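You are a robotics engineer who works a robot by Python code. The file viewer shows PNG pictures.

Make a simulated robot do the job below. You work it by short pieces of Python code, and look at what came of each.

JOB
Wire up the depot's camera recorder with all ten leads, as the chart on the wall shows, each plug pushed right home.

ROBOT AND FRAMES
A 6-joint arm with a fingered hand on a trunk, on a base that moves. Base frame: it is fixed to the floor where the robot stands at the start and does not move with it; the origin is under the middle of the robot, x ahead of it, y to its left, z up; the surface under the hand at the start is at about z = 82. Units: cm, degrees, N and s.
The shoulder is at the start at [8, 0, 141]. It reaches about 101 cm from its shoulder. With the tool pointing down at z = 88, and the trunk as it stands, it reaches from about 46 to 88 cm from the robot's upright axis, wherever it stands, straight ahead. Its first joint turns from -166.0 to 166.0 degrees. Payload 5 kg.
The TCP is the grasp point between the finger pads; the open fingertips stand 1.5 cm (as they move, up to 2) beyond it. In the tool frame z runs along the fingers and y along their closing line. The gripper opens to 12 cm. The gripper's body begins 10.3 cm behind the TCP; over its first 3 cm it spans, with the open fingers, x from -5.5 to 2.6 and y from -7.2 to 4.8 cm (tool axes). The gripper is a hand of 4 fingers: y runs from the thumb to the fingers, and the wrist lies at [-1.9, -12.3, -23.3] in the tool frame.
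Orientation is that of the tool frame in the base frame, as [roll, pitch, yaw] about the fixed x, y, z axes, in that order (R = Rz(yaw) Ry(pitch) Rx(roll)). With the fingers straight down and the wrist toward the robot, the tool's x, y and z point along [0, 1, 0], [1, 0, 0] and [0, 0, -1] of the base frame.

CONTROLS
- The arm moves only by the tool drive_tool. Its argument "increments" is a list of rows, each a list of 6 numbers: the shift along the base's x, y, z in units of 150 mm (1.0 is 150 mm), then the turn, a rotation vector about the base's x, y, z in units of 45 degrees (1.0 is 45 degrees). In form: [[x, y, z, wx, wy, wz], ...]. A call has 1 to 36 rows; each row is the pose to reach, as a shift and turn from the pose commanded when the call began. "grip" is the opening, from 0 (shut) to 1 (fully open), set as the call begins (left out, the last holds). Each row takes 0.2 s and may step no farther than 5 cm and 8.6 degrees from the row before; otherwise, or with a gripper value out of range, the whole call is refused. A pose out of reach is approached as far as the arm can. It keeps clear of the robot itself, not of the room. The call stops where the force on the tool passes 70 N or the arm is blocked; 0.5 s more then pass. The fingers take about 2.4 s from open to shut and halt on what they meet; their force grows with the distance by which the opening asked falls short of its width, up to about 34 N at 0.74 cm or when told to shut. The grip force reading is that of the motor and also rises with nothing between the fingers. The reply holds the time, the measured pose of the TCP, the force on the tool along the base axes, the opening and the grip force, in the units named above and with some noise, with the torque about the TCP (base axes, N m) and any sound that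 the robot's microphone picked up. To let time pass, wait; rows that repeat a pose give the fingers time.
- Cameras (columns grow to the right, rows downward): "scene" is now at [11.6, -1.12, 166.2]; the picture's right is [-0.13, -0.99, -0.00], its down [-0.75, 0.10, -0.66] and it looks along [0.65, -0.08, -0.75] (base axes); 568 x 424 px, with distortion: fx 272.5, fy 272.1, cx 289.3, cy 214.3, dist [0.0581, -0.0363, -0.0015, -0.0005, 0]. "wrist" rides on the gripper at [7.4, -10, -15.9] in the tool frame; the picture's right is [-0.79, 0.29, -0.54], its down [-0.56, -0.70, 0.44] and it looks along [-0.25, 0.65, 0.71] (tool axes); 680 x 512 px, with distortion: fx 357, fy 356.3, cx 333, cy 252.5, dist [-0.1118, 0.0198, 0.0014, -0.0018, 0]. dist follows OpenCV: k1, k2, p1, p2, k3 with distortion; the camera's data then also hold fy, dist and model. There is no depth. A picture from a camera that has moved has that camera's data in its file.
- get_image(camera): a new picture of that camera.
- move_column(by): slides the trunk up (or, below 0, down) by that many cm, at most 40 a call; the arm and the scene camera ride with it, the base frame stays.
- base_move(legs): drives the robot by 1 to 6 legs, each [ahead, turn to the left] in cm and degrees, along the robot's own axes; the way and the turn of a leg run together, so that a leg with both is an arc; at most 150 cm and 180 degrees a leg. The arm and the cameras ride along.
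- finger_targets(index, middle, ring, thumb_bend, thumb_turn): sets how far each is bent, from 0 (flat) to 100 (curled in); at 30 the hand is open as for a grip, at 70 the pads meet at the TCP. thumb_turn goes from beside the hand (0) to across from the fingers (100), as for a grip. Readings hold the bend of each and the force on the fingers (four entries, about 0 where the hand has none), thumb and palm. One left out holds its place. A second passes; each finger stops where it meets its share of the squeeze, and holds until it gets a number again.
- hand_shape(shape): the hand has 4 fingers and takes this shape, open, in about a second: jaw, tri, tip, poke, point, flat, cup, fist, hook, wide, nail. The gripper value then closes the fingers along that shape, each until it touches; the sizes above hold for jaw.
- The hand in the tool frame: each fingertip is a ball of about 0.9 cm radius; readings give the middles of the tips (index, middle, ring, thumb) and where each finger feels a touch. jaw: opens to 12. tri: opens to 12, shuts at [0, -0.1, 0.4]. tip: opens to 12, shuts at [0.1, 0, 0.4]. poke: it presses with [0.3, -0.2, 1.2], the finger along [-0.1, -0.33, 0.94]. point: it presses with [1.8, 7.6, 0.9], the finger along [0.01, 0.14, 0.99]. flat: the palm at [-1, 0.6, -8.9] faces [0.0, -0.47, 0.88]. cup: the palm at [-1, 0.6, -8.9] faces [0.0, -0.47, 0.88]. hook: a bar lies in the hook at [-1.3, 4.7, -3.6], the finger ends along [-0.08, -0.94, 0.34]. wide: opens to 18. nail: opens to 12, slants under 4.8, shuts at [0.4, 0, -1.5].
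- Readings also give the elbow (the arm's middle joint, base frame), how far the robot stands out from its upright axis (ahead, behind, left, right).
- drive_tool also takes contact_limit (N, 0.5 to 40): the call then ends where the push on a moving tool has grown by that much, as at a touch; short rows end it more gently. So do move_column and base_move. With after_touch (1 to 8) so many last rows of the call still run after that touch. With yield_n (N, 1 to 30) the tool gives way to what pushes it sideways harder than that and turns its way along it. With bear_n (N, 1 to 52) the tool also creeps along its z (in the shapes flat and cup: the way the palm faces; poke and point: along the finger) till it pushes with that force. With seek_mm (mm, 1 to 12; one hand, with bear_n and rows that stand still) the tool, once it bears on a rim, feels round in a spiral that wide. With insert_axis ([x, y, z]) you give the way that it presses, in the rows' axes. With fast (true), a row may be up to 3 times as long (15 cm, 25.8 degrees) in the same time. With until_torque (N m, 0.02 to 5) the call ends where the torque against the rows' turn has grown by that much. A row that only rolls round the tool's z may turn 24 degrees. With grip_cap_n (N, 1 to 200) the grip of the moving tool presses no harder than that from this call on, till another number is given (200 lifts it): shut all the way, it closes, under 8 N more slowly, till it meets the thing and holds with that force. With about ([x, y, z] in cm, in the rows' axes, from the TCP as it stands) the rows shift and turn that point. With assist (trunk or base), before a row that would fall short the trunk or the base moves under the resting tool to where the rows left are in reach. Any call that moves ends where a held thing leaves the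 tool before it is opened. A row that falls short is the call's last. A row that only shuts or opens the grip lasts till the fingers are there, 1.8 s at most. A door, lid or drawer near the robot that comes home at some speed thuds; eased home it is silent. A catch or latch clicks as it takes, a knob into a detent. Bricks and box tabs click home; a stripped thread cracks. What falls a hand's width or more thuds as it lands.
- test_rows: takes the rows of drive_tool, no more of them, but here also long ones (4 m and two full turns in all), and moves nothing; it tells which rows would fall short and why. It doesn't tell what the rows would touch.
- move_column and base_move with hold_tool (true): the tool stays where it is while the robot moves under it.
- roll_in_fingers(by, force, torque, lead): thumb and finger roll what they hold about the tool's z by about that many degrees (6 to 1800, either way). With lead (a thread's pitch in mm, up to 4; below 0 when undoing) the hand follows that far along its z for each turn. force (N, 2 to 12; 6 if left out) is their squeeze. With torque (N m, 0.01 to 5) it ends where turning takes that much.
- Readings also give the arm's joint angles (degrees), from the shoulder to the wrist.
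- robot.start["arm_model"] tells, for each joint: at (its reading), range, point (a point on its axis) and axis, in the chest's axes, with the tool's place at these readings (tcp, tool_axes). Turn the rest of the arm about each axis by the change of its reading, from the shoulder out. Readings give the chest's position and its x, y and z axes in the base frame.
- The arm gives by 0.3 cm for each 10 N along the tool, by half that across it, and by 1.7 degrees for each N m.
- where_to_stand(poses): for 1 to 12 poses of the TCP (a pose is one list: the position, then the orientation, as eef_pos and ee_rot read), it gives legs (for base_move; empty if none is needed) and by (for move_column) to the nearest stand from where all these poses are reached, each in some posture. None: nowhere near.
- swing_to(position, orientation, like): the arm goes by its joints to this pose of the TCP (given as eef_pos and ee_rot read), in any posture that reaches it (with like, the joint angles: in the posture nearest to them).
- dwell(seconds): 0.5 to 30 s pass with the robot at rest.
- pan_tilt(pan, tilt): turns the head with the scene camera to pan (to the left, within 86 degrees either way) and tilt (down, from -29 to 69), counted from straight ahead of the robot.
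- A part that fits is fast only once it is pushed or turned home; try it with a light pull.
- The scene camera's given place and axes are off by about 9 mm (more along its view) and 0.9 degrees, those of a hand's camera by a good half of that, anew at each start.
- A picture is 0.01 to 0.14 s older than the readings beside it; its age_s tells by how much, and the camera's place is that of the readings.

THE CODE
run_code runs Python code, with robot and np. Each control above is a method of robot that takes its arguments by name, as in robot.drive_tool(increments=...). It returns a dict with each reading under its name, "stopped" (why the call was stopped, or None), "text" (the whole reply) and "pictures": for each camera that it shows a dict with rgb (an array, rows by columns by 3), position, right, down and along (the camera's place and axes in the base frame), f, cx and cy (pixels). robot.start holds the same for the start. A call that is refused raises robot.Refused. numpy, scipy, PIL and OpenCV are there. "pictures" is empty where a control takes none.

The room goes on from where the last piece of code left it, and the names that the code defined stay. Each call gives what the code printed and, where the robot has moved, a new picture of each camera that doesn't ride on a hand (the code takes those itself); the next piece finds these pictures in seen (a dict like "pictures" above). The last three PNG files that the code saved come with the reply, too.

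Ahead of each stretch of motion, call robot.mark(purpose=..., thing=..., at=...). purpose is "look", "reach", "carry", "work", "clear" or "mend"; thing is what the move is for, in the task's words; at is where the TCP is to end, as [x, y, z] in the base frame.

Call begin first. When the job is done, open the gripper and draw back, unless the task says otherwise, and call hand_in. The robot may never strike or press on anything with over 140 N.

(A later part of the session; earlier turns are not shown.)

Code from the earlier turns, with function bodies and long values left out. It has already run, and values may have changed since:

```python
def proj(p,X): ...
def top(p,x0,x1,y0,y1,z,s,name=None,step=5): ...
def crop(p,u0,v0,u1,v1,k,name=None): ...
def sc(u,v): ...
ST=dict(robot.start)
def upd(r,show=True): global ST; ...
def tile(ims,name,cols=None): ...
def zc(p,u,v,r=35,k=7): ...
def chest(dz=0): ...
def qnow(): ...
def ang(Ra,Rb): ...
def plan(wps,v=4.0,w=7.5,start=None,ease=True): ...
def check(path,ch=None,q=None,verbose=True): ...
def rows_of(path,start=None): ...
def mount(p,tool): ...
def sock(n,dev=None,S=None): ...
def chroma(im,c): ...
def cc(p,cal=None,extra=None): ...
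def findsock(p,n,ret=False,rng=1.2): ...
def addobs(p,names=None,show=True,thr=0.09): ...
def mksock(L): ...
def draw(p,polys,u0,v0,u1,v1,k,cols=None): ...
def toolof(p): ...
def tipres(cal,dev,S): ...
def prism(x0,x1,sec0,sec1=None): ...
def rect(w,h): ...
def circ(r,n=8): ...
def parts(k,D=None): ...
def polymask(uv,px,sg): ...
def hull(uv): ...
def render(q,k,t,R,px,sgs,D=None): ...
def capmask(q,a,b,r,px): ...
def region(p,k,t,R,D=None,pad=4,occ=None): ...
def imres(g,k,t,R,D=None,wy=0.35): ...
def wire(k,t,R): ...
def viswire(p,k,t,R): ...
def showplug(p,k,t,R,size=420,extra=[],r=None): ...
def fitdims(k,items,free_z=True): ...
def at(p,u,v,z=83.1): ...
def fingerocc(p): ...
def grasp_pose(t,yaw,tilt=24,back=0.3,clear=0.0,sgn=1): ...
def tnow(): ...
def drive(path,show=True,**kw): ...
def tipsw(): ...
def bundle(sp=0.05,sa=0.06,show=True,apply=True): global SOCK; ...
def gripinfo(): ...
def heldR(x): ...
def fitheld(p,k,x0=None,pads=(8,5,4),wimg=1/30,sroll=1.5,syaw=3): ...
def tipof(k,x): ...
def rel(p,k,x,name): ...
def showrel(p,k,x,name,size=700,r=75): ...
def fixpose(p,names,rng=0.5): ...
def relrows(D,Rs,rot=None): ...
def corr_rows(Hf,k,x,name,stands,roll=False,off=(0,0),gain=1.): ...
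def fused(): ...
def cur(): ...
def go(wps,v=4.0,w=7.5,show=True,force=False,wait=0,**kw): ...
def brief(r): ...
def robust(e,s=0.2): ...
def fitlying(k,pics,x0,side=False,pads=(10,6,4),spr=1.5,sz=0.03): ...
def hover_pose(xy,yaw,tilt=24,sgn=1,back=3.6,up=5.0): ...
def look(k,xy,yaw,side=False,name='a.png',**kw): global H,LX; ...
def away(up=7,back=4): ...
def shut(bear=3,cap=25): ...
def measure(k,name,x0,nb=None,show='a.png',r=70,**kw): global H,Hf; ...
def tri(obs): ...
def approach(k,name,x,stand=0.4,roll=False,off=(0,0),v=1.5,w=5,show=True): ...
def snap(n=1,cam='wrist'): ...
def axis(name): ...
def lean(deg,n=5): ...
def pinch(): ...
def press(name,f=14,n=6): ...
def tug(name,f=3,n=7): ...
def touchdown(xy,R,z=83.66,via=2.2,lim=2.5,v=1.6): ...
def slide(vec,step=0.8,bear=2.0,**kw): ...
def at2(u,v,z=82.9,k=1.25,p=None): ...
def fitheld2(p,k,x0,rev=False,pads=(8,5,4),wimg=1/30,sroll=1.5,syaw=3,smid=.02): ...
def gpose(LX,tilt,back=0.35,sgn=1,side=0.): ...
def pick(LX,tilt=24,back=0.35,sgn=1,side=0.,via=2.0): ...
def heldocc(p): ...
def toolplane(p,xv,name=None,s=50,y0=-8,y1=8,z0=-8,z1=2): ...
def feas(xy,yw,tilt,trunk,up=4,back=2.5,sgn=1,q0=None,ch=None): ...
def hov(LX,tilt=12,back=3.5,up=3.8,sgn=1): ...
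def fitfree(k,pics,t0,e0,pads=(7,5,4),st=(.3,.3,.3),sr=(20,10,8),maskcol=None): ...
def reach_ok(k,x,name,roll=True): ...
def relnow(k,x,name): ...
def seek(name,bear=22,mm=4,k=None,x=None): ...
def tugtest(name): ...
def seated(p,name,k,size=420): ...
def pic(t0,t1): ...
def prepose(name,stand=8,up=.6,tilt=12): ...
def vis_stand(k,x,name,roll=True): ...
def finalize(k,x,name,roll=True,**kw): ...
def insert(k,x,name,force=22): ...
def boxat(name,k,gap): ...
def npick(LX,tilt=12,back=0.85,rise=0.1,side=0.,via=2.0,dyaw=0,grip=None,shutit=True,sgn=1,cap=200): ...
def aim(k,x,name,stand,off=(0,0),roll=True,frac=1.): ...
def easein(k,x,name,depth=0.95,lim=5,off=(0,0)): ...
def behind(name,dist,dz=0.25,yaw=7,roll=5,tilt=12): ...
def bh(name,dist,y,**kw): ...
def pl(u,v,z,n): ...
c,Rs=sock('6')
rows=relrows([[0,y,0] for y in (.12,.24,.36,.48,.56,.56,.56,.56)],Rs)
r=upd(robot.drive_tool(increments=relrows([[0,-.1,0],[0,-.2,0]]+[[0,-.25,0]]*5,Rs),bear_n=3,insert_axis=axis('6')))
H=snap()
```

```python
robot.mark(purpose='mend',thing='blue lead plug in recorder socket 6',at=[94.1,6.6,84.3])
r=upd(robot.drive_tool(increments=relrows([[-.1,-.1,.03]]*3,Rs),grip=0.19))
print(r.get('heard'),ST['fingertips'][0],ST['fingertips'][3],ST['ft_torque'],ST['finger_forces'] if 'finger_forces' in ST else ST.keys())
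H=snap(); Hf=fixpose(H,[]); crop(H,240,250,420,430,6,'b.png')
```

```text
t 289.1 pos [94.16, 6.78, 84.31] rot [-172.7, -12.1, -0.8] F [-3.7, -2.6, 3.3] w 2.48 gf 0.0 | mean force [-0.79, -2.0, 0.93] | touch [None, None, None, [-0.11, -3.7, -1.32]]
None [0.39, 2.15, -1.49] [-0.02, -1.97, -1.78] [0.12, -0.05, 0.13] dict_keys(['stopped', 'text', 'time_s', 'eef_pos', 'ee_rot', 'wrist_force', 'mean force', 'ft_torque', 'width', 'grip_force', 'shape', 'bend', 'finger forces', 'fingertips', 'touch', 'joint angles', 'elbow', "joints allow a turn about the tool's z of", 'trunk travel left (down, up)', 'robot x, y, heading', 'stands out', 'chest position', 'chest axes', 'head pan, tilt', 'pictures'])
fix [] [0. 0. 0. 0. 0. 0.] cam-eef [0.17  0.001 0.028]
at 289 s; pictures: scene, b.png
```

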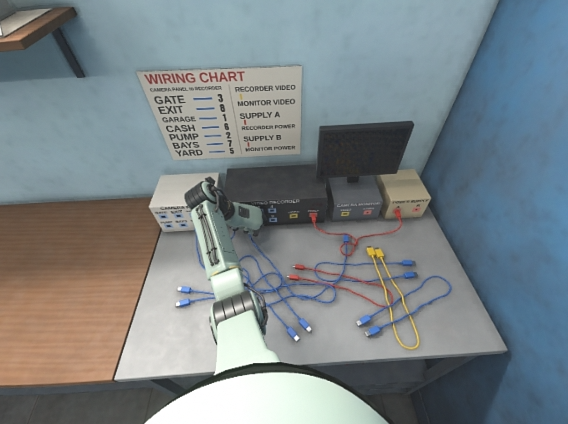

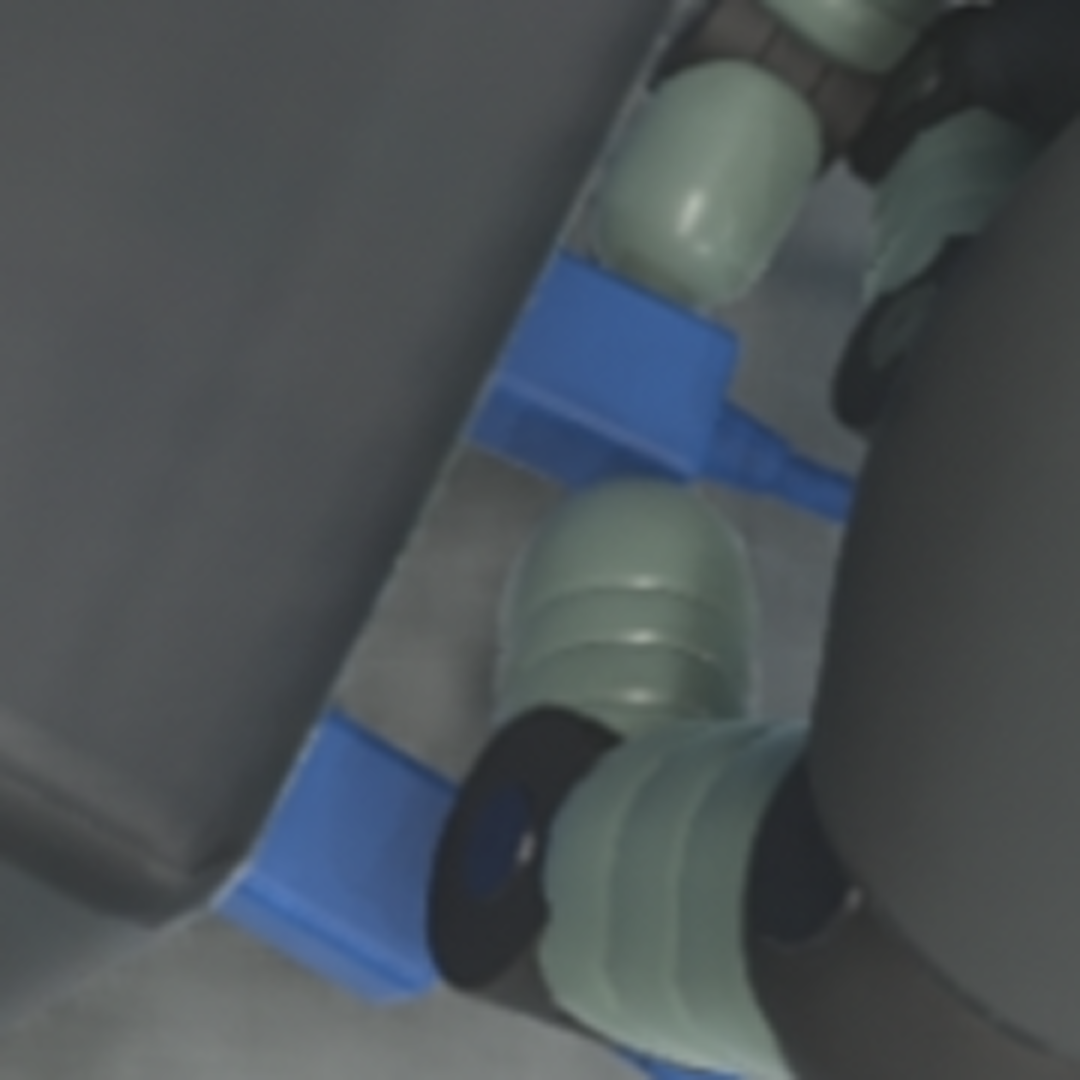

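```python
print([pl(u,v,86.12,'6') for u,v in [(562,252),(738,340),(500,378),(695,470)]])
robot.mark(purpose='mend',thing='blue lead plug in recorder socket 6',at=[90.7,6.8,86.3])
t,R=cur()
go([(t+Rs@[-.3,-.1,.9],R),(t+Rs@[-3.6,-.1,2.2],R)],v=1.5)
H=snap(); Hf=fixpose(H,['7','2','1']); 
tile([crop(H,0,0,680,512,1.0),seated(Hf,'6','b',512),seated(Hf,'5','b',512)],'a.png')
q=cc(Hf); u,v=proj(q,sock('6')[0]).astype(int); crop(H,u-50,v-50,u+70,v+90,8,'b.png'); print(u,v)
```

```text
[array([-1.09, -0.8 ,  0.62]), array([-2.88, -0.92,  0.62]), array([-1.1 ,  0.58,  0.62]), array([-2.99,  0.42,  0.62])]
check: n 5 err 0.00 elbow zmin 101.8 jump 3 qmin [ -17.   30.   69.  -33. -106.  100.] qmax [ -16.   35.   80.  -32. -100.  102.] end [ -17.   30.   80.  -33. -106.  100.]
t 290.6 pos [90.79, 6.98, 86.32] rot [-172.9, -12.2, -0.9] F [0.3, 0.3, 0.3] w 2.47 gf 0.1
moving? same 0
fix [] [0. 0. 0. 0. 0. 0.] cam-eef [-0.048 -0.088  0.049]
6 gap 0.36 [-0.017 -0.006 -2.041  0.414  4.446]
5 gap 0.16 [ 0.052 -0.026 -1.917 -1.159 -2.36 ]
244 280
at 291 s; pictures: scene, b.png
```

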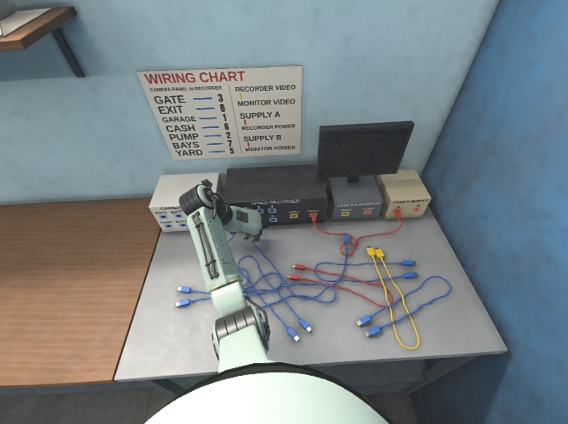

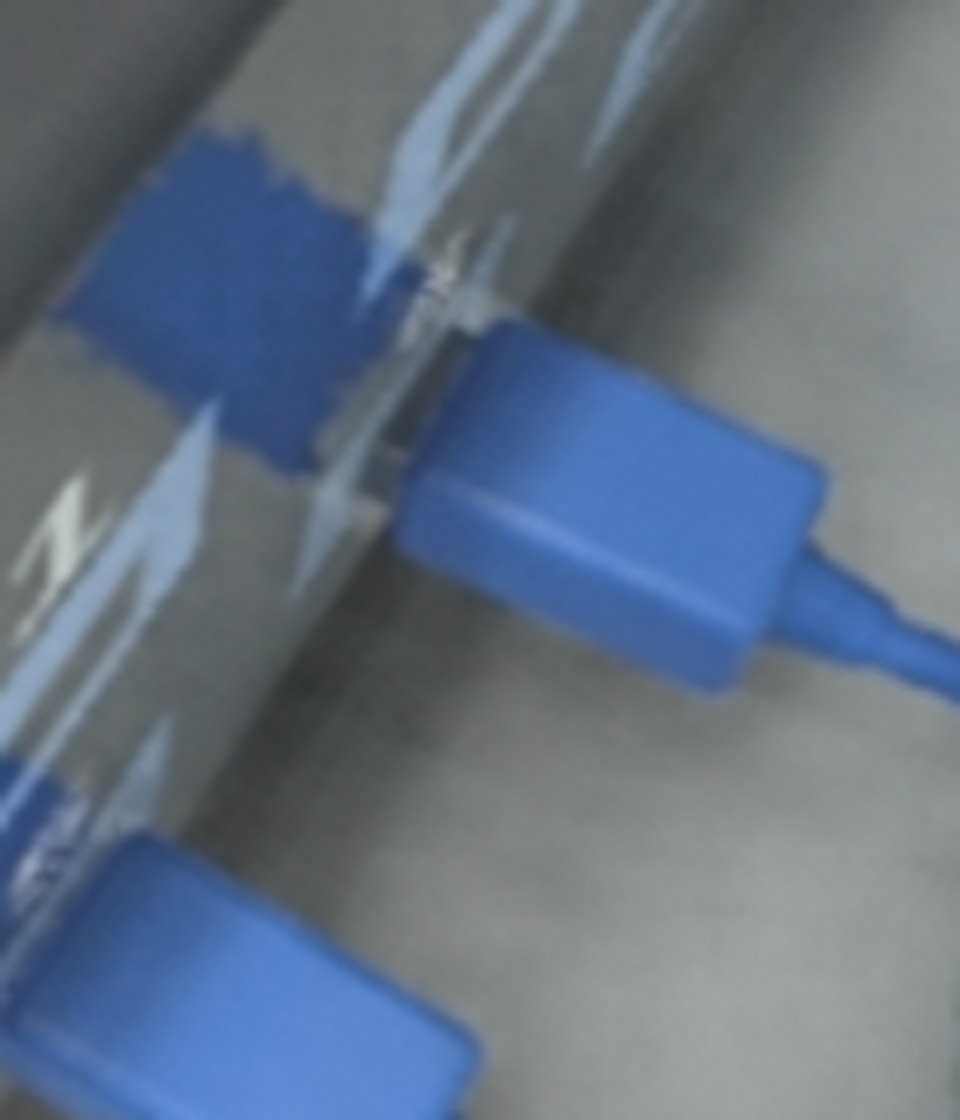

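```python
p1,R1=bh('6',4.15,-0.25,dz=0.1,yaw=0,roll=7)
robot.mark(purpose='mend',thing='blue lead plug in recorder socket 6',at=[float(v) for v in p1])
go([(p1+[-.2,0,1.3],R1),(p1,R1)],v=1.0,grip=0.09,contact_limit=3)
print(cur()[0]-p1,ST['fingertips'][0],ST['fingertips'][3])
H=snap(); Hf=fixpose(H,[]); crop(H,240,250,420,430,6,'b.png')
```

```text
check: n 5 err 0.01 elbow zmin 101.9 jump 3 qmin [ -17.   31.   72.  -33. -106.  101.] qmax [ -16.   33.   79.  -33. -103.  106.] end [ -16.   33.   72.  -33. -103.  106.]
t 292.2 pos [92.22, 6.75, 83.98] rot [-173.0, -11.6, -4.7] F [-0.2, -0.4, 0.4] w 1.1 gf 0.1
[0.013 0.036 0.   ] [0.45, 1.52, -1.38] [0.4, -1.56, -1.74]
fix [] [0. 0. 0. 0. 0. 0.] cam-eef [ 0.1   -0.061  0.042]
at 292 s; pictures: scene, b.png
```

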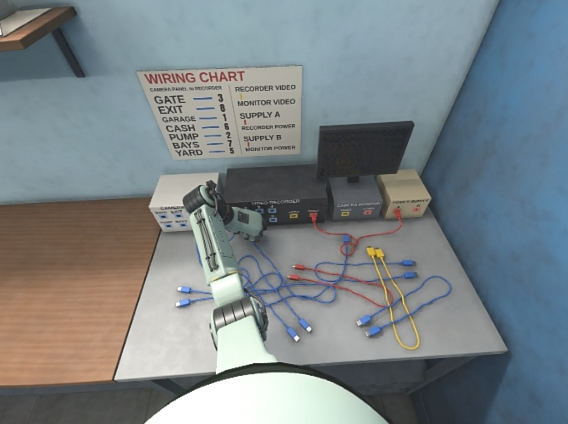

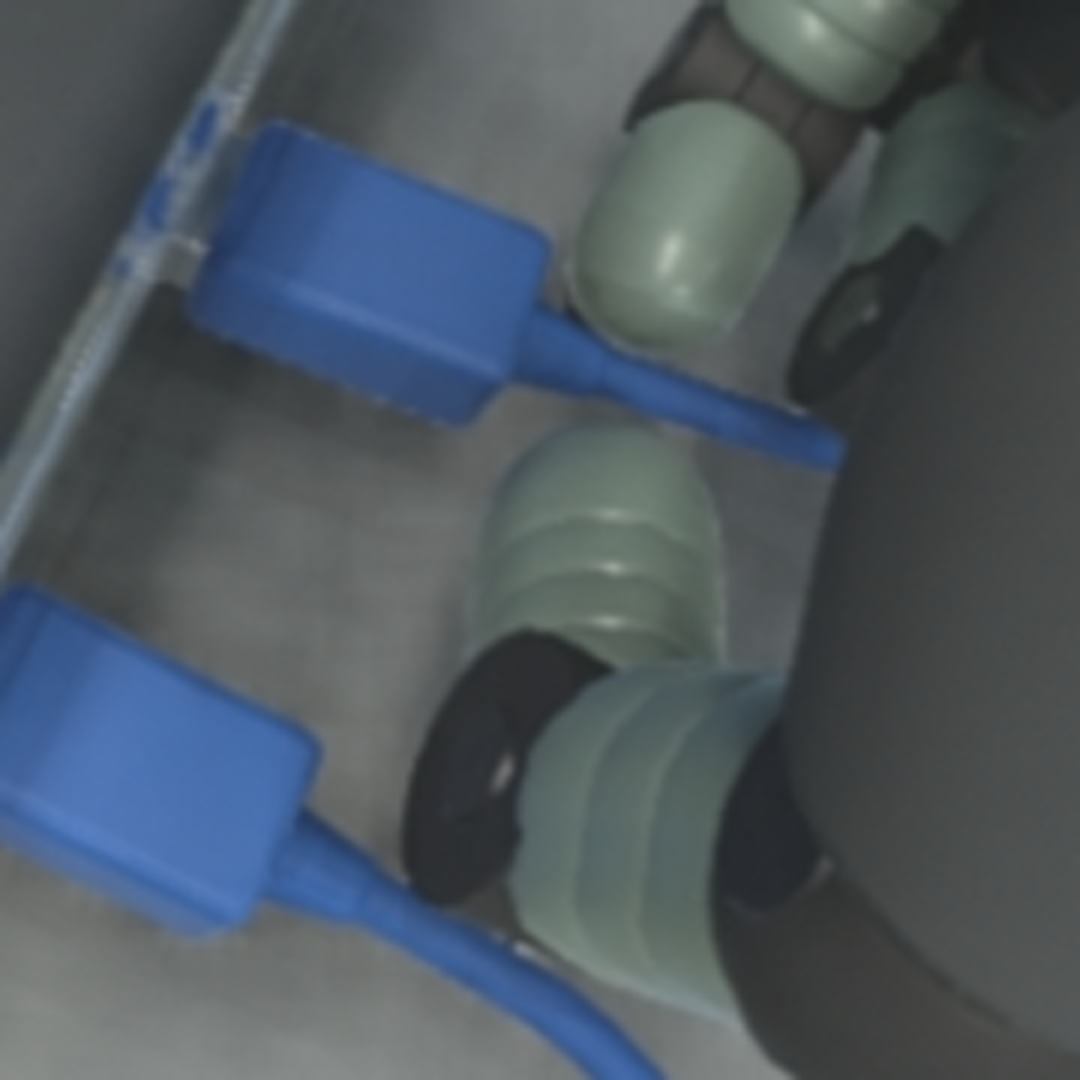

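```python
robot.mark(purpose='work',thing='blue lead plug into recorder socket 6',at=[92.9,6.75,84.0])
r=upd(robot.drive_tool(increments=relrows([[.15,0,0],[.3,0,0],[.35,0,0],[.35,0,0]],Rs),grip=0,grip_cap_n=12))
print(ST['fingertips'][0],ST['fingertips'][3],ST['ft_torque'])
r=press('6',26,8)
print(r.get('heard'),ST['fingertips'][0],ST['fingertips'][3],ST['ft_torque'])
H=snap(); Hf=fixpose(H,[]); crop(H,240,250,420,430,6,'b.png')
```

```text
t 293.5 pos [92.42, 6.52, 84.01] rot [-173.0, -11.7, -4.8] F [-2.3, 0.2, -0.4] w 0.07 gf 11.7 | touch [[0.64, 0.25, -1.55], None, None, [0.6, -0.36, -1.61]]
[0.5, 0.89, -1.5] [0.15, -1.0, -1.74] [0.02, -0.03, -0.02]
t 295.3 pos [92.87, 6.65, 83.91] rot [-173.0, -11.9, -5.2] F [-24.0, 1.0, 0.8] w 0.07 gf 12.0 | mean force [-19.05, 0.77, -0.02] | touch [[0.98, 0.63, -1.34], None, None, [0.29, -0.28, -1.62]]
None [0.55, 0.86, -1.54] [-0.08, -0.97, -1.73] [-0.05, -0.39, -0.18]
fix [] [0. 0. 0. 0. 0. 0.] cam-eef [ 0.01  -0.052  0.126]
at 295 s; pictures: scene, b.png
```

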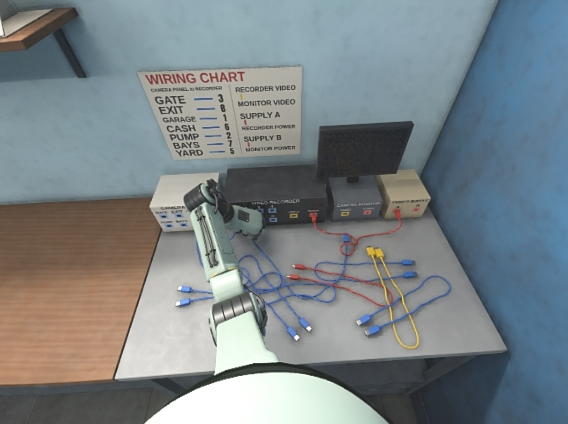

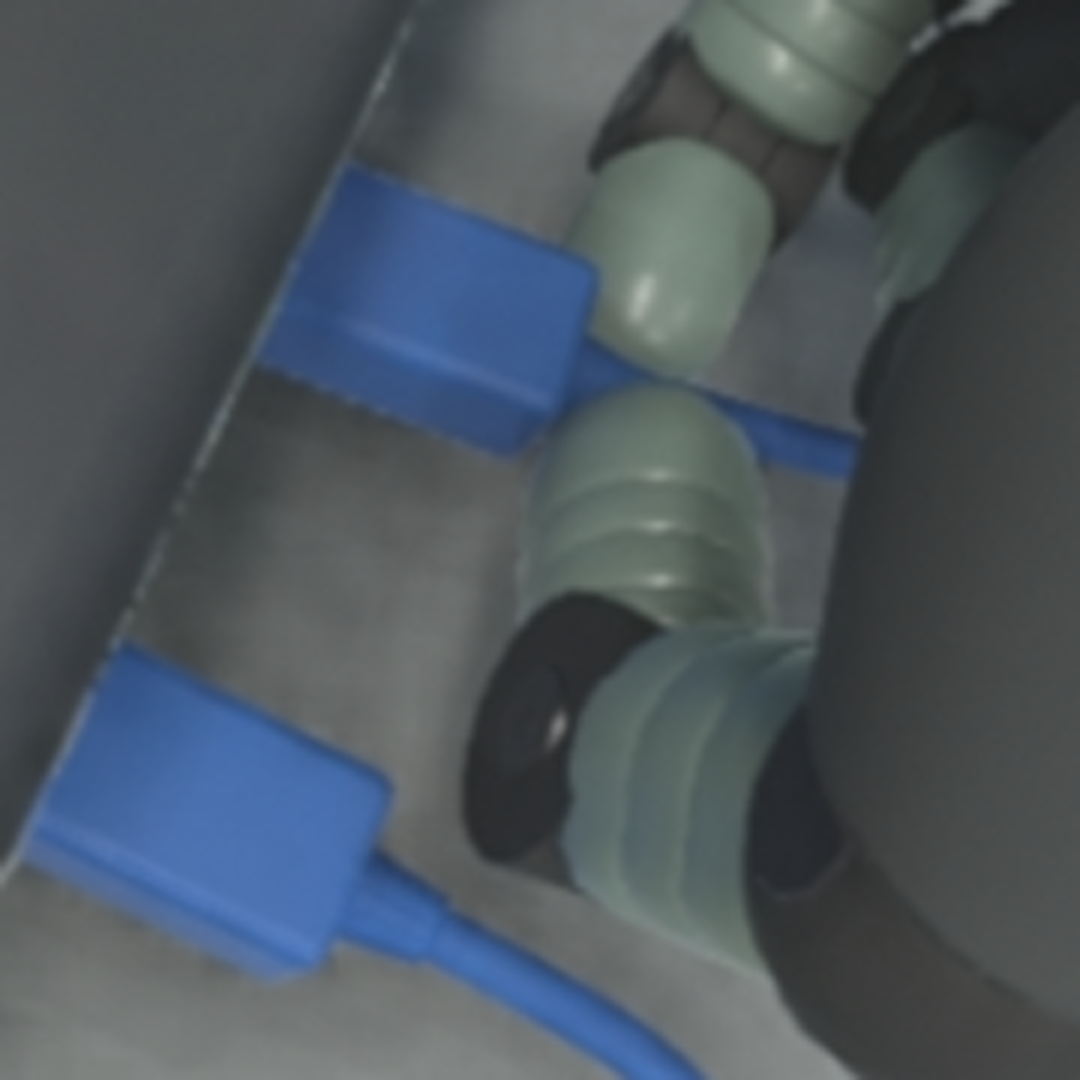

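```python
print([pl(u,v,86.12,'6') for u,v in [(350,165),(598,268),(350,330),(545,410)]],[pl(u,v,86.12,'5') for u,v in [(125,645),(392,785),(35,825),(322,960)]],sock('6')[0])
robot.mark(purpose='work',thing='blue lead plug into recorder socket 6',at=[93.1,7.0,84.0])
rows=relrows([[0,y,0] for y in (.15,.3,.45,.6,.6,.6,.6,.6)],Rs)
r=upd(robot.drive_tool(increments=rows,bear_n=28,insert_axis=axis('6')))
print(r.get('heard'),ST['fingertips'][0],ST['fingertips'][3],ST['ft_torque'])
H=snap(); Hf=fixpose(H,[]); crop(H,240,250,420,430,6,'b.png')
```

```text
[array([-0.45, -0.76,  0.62]), array([-2.8 , -0.93,  0.62]), array([-1.03,  0.63,  0.62]), array([-2.81,  0.51,  0.62])] [array([-0.45, -0.63,  0.62]), array([-2.74, -0.52,  0.62]), array([-0.41,  0.82,  0.62]), array([-2.72,  0.86,  0.62])] [96.494  6.541 85.498]
t 297.2 pos [93.09, 7.08, 83.92] rot [-173.0, -11.6, -5.4] F [-26.7, -3.5, 0.2] w 0.08 gf 12.2 | mean force [-27.45, -3.35, 0.05] | touch [[0.98, 0.78, -1.31], None, None, [0.31, -0.13, -1.58]] | heard snap
snap [0.59, 1.01, -1.45] [0.09, -1.05, -1.72] [0.07, -0.38, -0.28]
moving? same 2
fix [] [0. 0. 0. 0. 0. 0.] cam-eef [-0.014 -0.082 -0.024]
at 297 s; pictures: scene, b.png
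```

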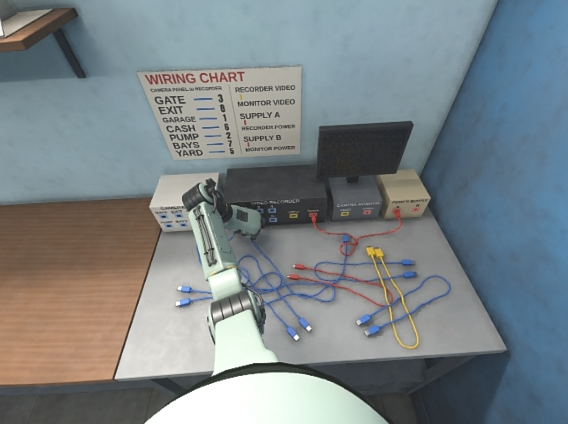

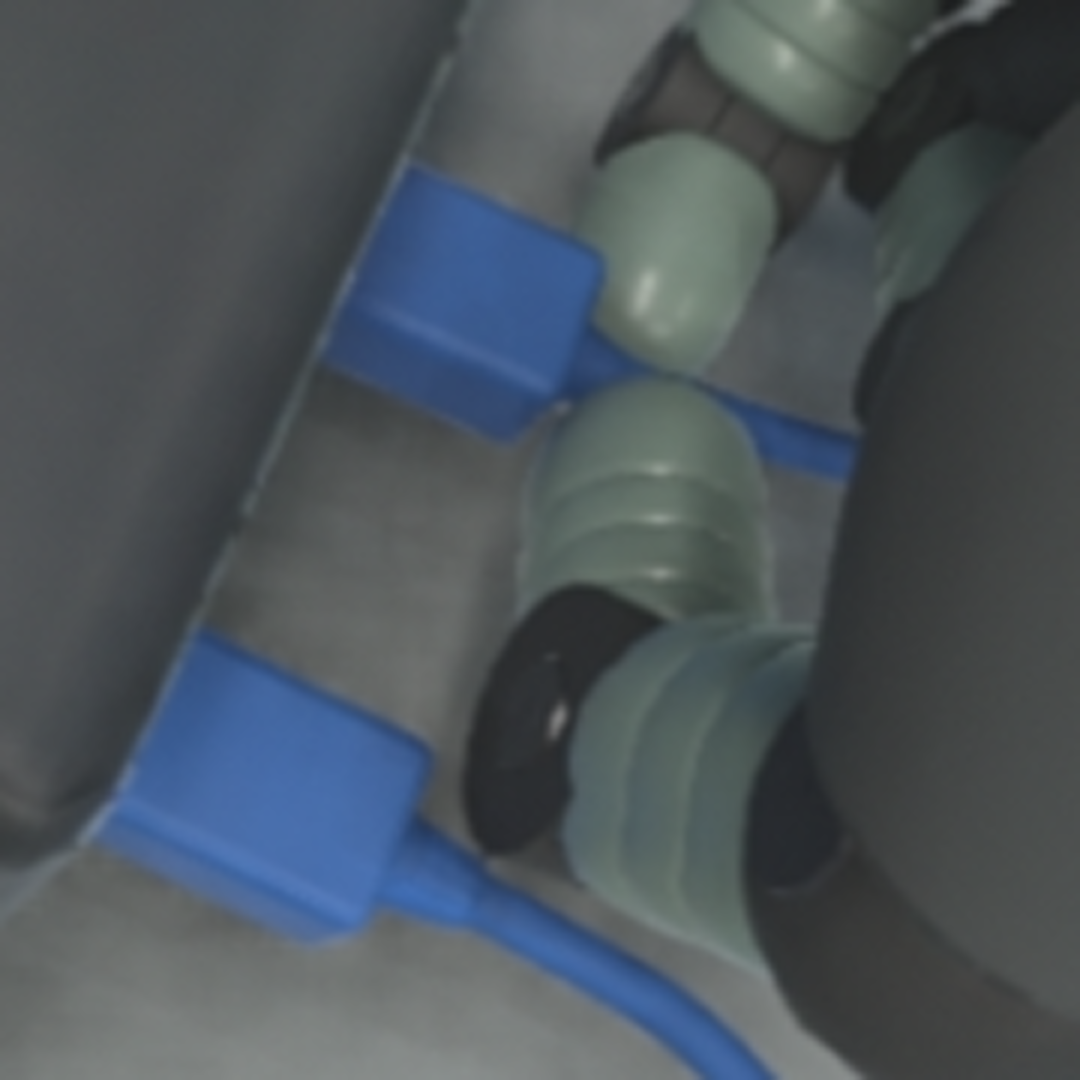

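```python
print([pl(u,v,86.12,'6') for u,v in [(412,165),(603,258),(358,300),(550,398)]],[pl(u,v,86.12,'5') for u,v in [(205,630),(432,755),(120,800),(362,925)]])
robot.mark(purpose='work',thing='blue lead plug in recorder socket 6 (light pull)',at=[92.7,6.9,84.0])
p0=fused()
r=upd(robot.drive_tool(increments=relrows([[0,-.1,0],[0,-.2,0]]+[[0,-.25,0]]*9,Rs),bear_n=3,insert_axis=[-v for v in axis('6')]))
print((fused()-p0)@Rs,ST['fingertips'][0],ST['fingertips'][3])
H=snap(); Hf=fixpose(H,[]); crop(H,240,250,420,430,6,'b.png')
```

```text
[array([-0.75, -0.58,  0.62]), array([-2.61, -0.59,  0.62]), array([-0.79,  0.8 ,  0.62]), array([-2.61,  0.84,  0.62])] [array([-0.75, -0.56,  0.62]), array([-2.73, -0.41,  0.62]), array([-0.68,  0.83,  0.62]), array([-2.69,  0.95,  0.62])]
t 299.9 pos [92.6, 7.16, 84.04] rot [-172.8, -11.7, -4.8] F [2.7, -0.9, 0.6] w 0.02 gf 11.8 | mean force [4.15, -1.69, 0.06] | touch [[0.58, 0.26, -1.57], None, None, [0.56, -0.27, -1.52]]
[-0.464  0.021  0.149] [0.43, 0.84, -1.54] [0.13, -0.95, -1.73]
fix [] [0. 0. 0. 0. 0. 0.] cam-eef [ 0.042 -0.145  0.034]
at 300 s; pictures: scene, b.png
```

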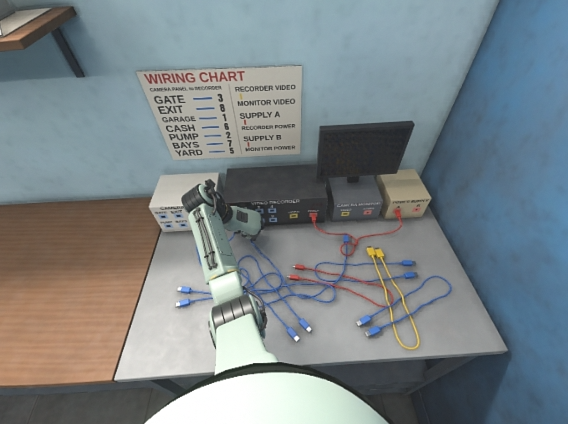

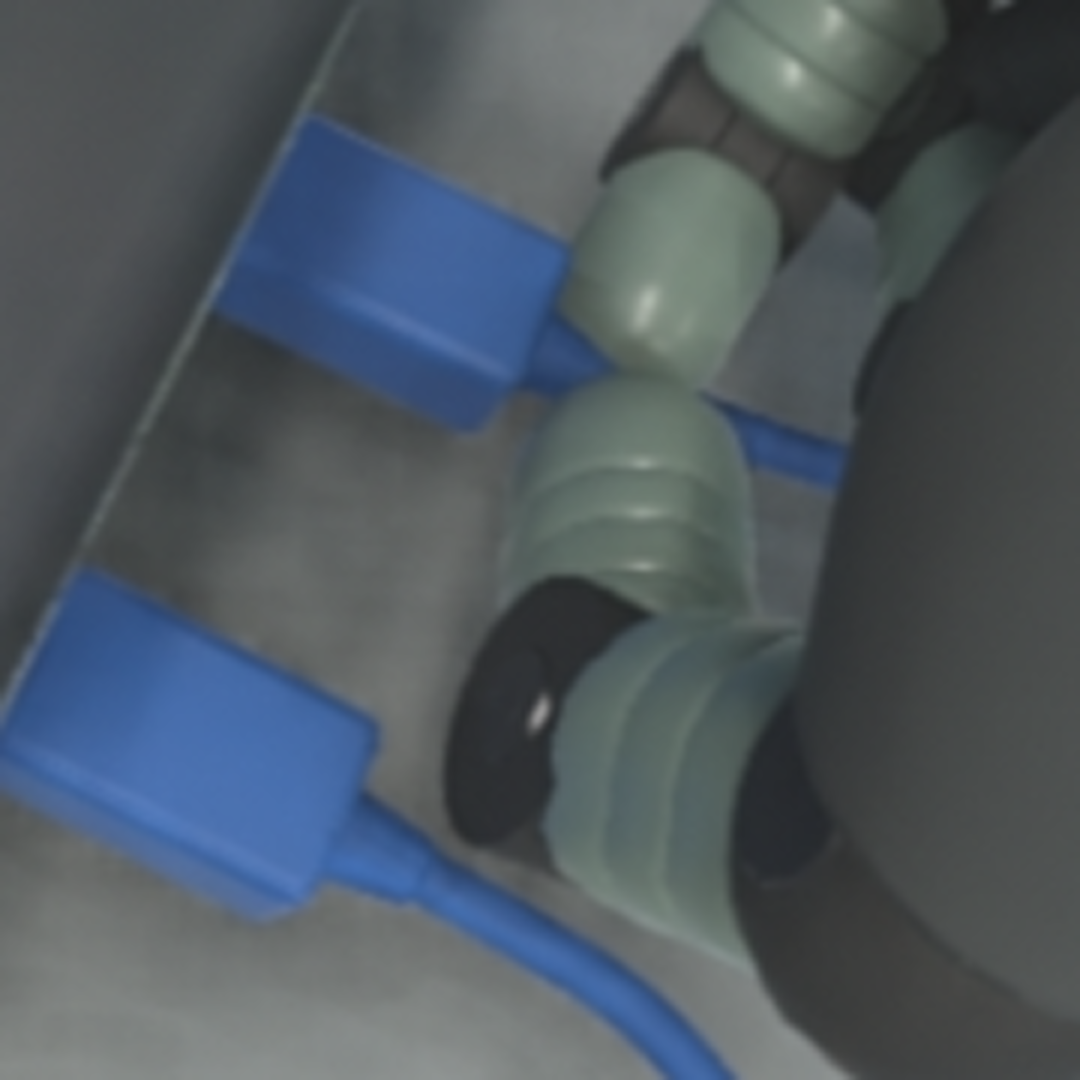

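```python
print([pl(u,v,86.12,'6') for u,v in [(315,115),(570,250),(330,290),(505,385)]],[pl(u,v,86.12,'5') for u,v in [(88,565),(380,725),(10,738),(305,895)]])
S=snap(6,'scene'); top(cc(S),48,98,-52,12,82.6,20,'a.png')
top(cc(Hf),68,98,-48,-12,82.6,30,'b.png')
```

```text
[array([-0.26, -0.63,  0.62]), array([-2.79, -0.57,  0.62]), array([-1.03,  0.8 ,  0.62]), array([-2.71,  0.87,  0.62])] [array([-0.24, -0.63,  0.62]), array([-2.8 , -0.47,  0.62]), array([-0.29,  0.78,  0.62]), array([-2.75,  0.91,  0.62])]
at 300 s; pictures: a.png, b.png
```

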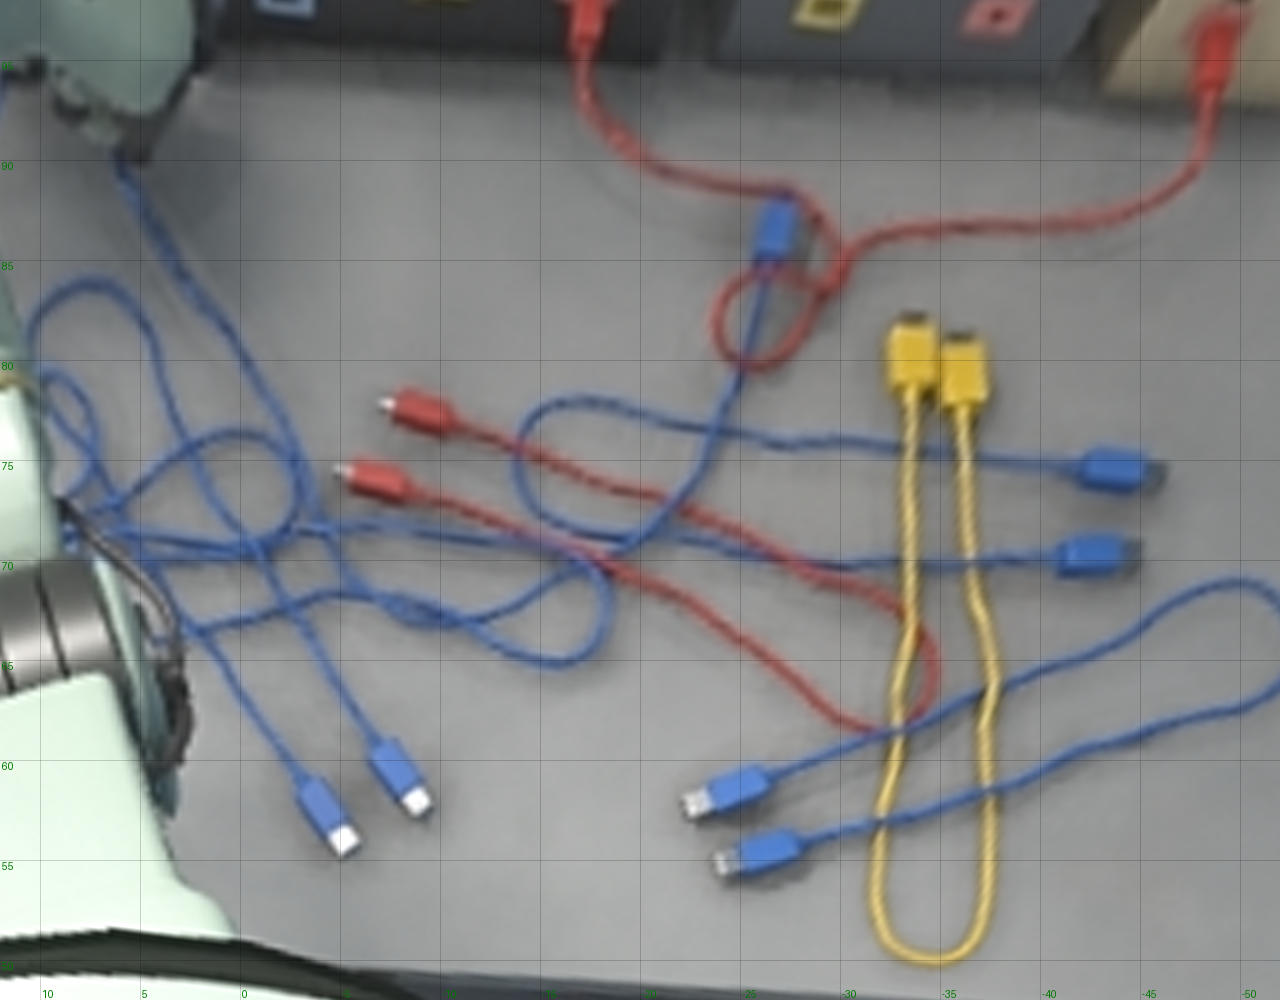

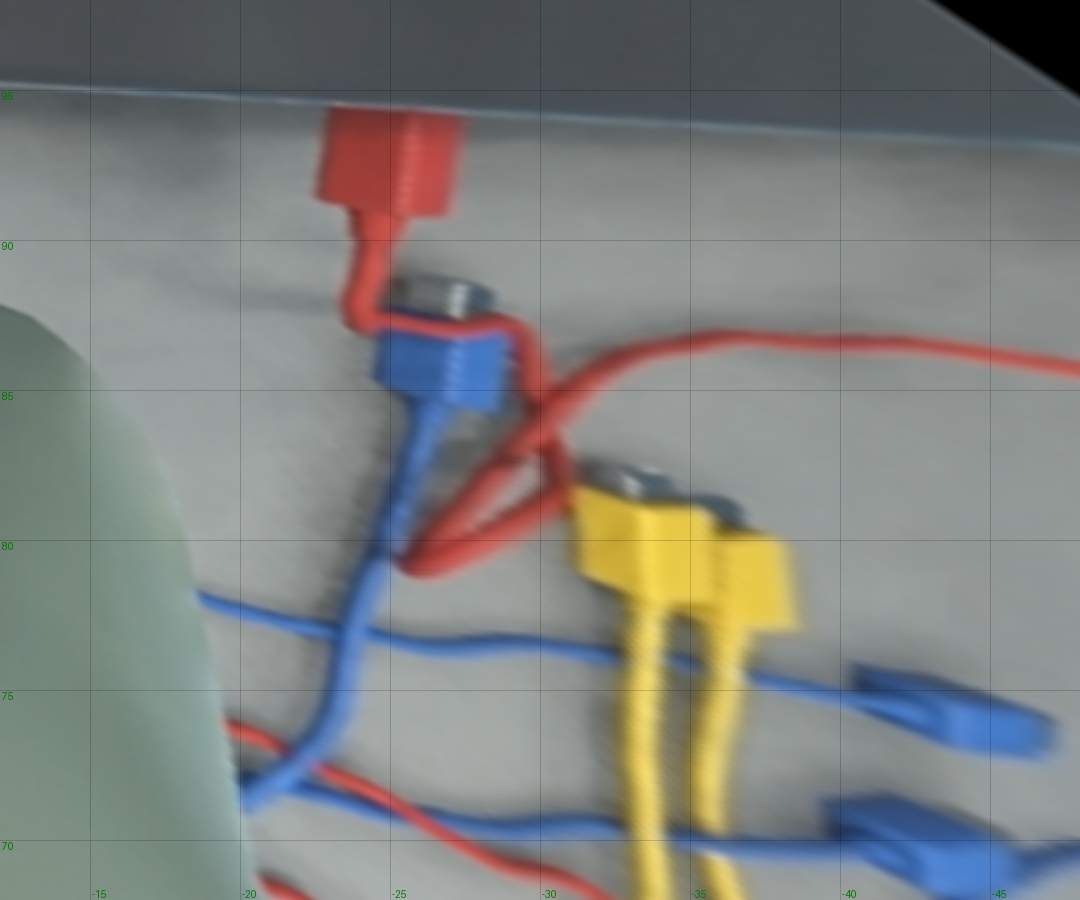

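```python
DRES=[0,0,0]
L0=np.array([86.2,-26.7,-13.])
hp,hR=hov(L0,12,back=3.5,up=6.0)
t,R=cur()
wps=[(t+Rs@[-.4,0,1.6],R),(t+Rs@[-4,-3,6],R),(hp+[-1,8,1.5],hR),(hp,hR)]
robot.mark(purpose='clear',thing='blue lead plug in recorder socket 6',at=[float(v) for v in wps[1][0]])
upd(robot.drive_tool(increments=[[0]*6]*2,grip=0.12))
robot.mark(purpose='reach',thing='other plug of the CASH lead',at=[float(v) for v in hp])
go(wps,v=3.5,grip=0.21)
H=snap(); Hf=fixpose(H,[]); Ha=Hf
crop(H,0,0,680,512,2,'a.png'); top(cc(Hf),72,94,-38,-16,82.6,45,'b.png',step=2)
```

```text
t 301.1 pos [92.51, 7.05, 84.09] rot [-172.9, -11.7, -4.7] F [0.4, 0.1, 0.1] w 1.52 gf 0.0 | mean force [1.14, -0.53, -0.07]
check: n 13 err 0.00 elbow zmin 98.0 jump 8 qmin [ -17.   20.   73.  -41. -115.   81.] qmax [  14.   34.  101.  -33. -100.  105.] end [  14.   22.   94.  -38. -100.   81.]
t 304.2 pos [82.58, -25.91, 87.61] rot [179.9, -12.1, -13.1] F [0.6, -0.9, -0.4] w 2.51 gf 0.1
fix [] [0. 0. 0. 0. 0. 0.] cam-eef [-0.057 -0.085 -0.023]
at 304 s; pictures: scene, a.png, b.png
```

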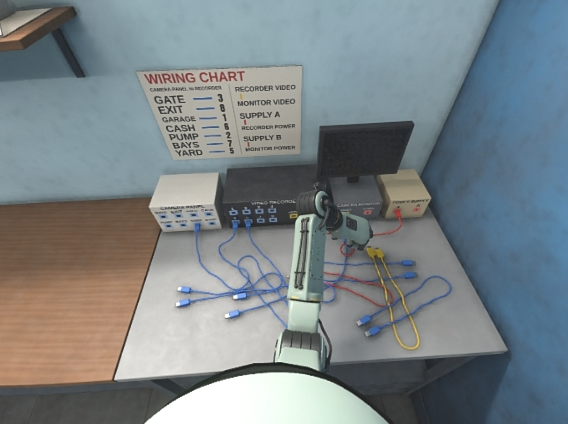

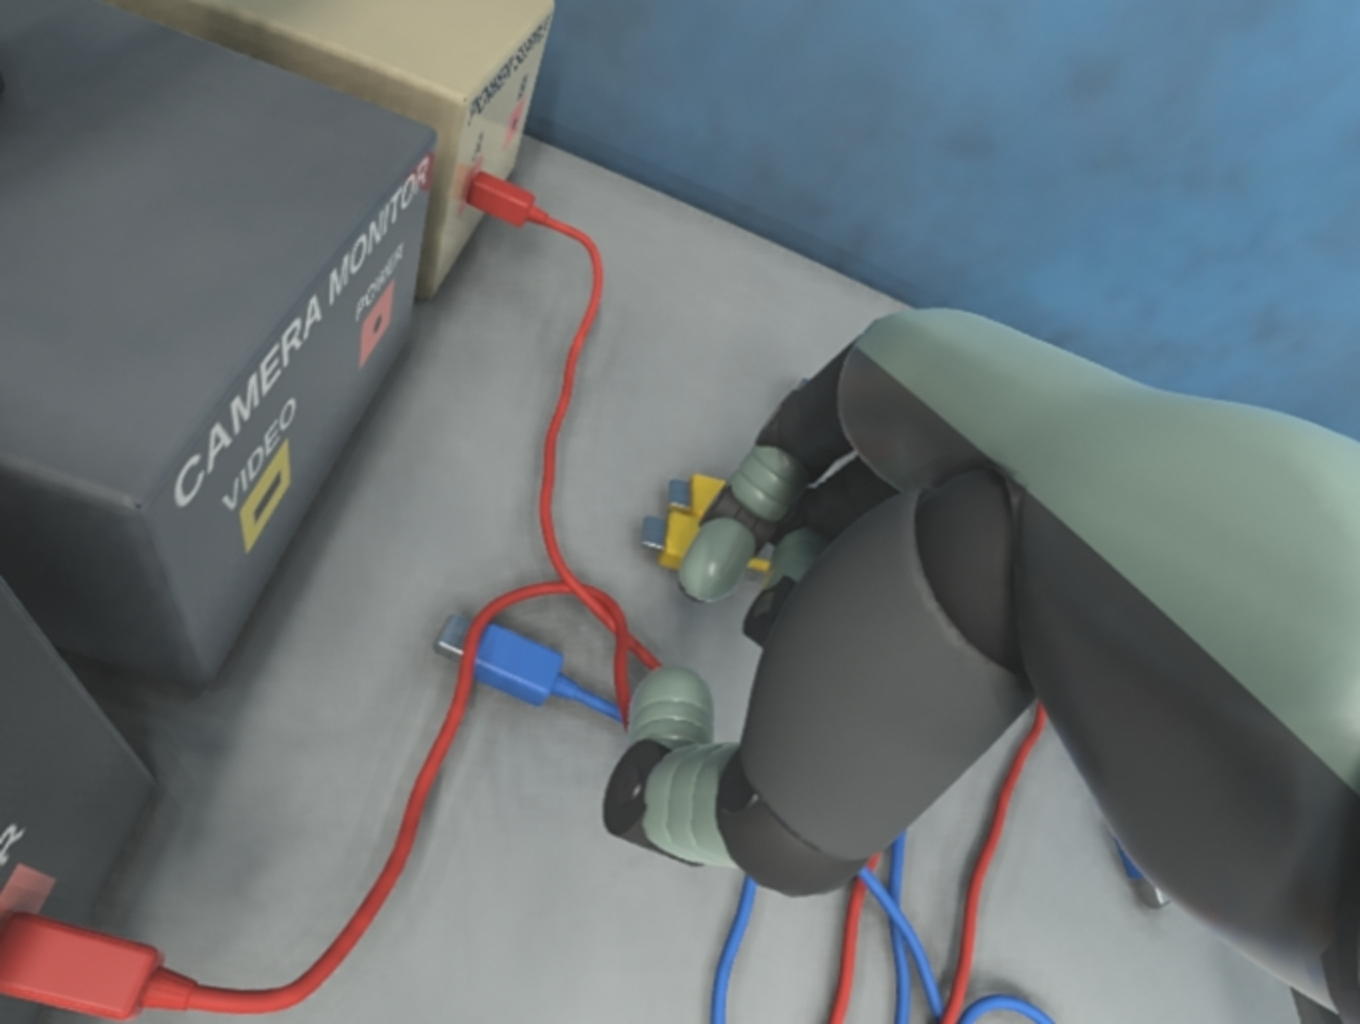

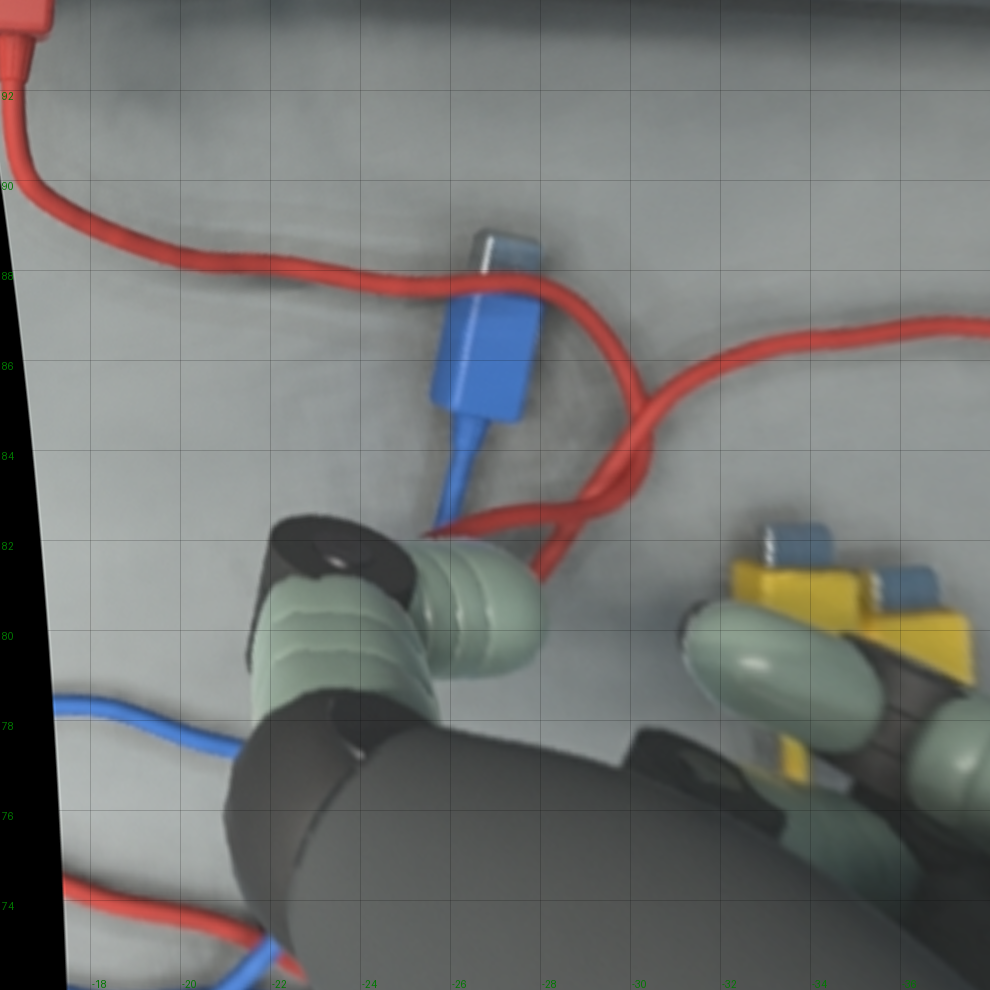

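```python
x0=np.r_[86.1,-26.8,82.1+.62]
xx,(tt,RR),cst=fitfree('b',[Hf],x0,[0,0,-12],st=(.4,.4,.03),sr=(1.5,1.5,8),maskcol='r')
print(xx,cst); showplug(Hf,'b',tt,RR,640).save('a.png')
LX=np.array([xx[0],xx[1],xx[5]])
print(sock('CASH')[0],prepose('CASH'))
```

```text
[ 86.15  -26.688  82.718  -1.3    -0.474 -11.154] 2.409812864103518
[97.238 19.294 90.469] (array([89.208, 19.764, 89.496]), array([[ 0.977, -0.058,  0.208],
       [-0.056, -0.998, -0.012],
       [ 0.208,  0.   , -0.978]]))
at 304 s; pictures: a.png
```

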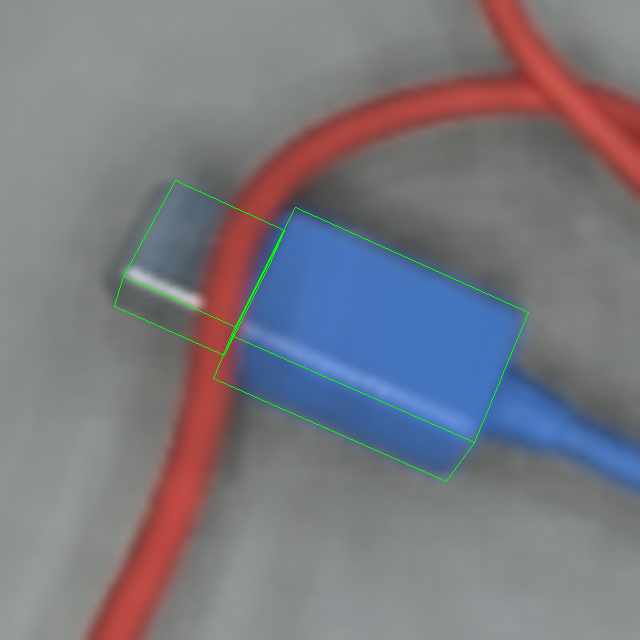

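```python
robot.mark(purpose='reach',thing='other plug of the CASH lead',at=[float(v) for v in gpose(LX,12,.8)[0]])
ok=npick(LX,12,back=0.8,rise=0.0,via=3.5,grip=0.18)
H=snap(); Hf=fixpose(H,[]); crop(H,200,200,480,460,4,'a.png')
```

```text
t 308.4 pos [85.21, -26.45, 81.5] rot [180.0, -11.7, -11.3] F [0.7, -0.4, 1.4] w 2.23 gf 0.0 | STOP stopped in row 10: the force on the tool changed by as much as was asked; the commanded po
off [-0.094 -0.038  0.109]
t 310.5 pos [85.17, -26.47, 81.5] rot [180.0, -11.8, -11.3] F [-0.3, -0.7, 2.0] w 0.93 gf 34.2 | mean force [-0.94, -0.53, 3.09] | touch [[0.12, 0.7, -0.92], None, None, [-0.02, -0.92, -1.08]]
[0.44, 1.38, -1.39] [0.31, -1.56, -1.73]
plug centre expected in tool [ 1.198 -0.046 -1.005]
fix [] [0. 0. 0. 0. 0. 0.] cam-eef [ 0.047 -0.153 -0.02 ]
at 311 s; pictures: scene, a.png
```

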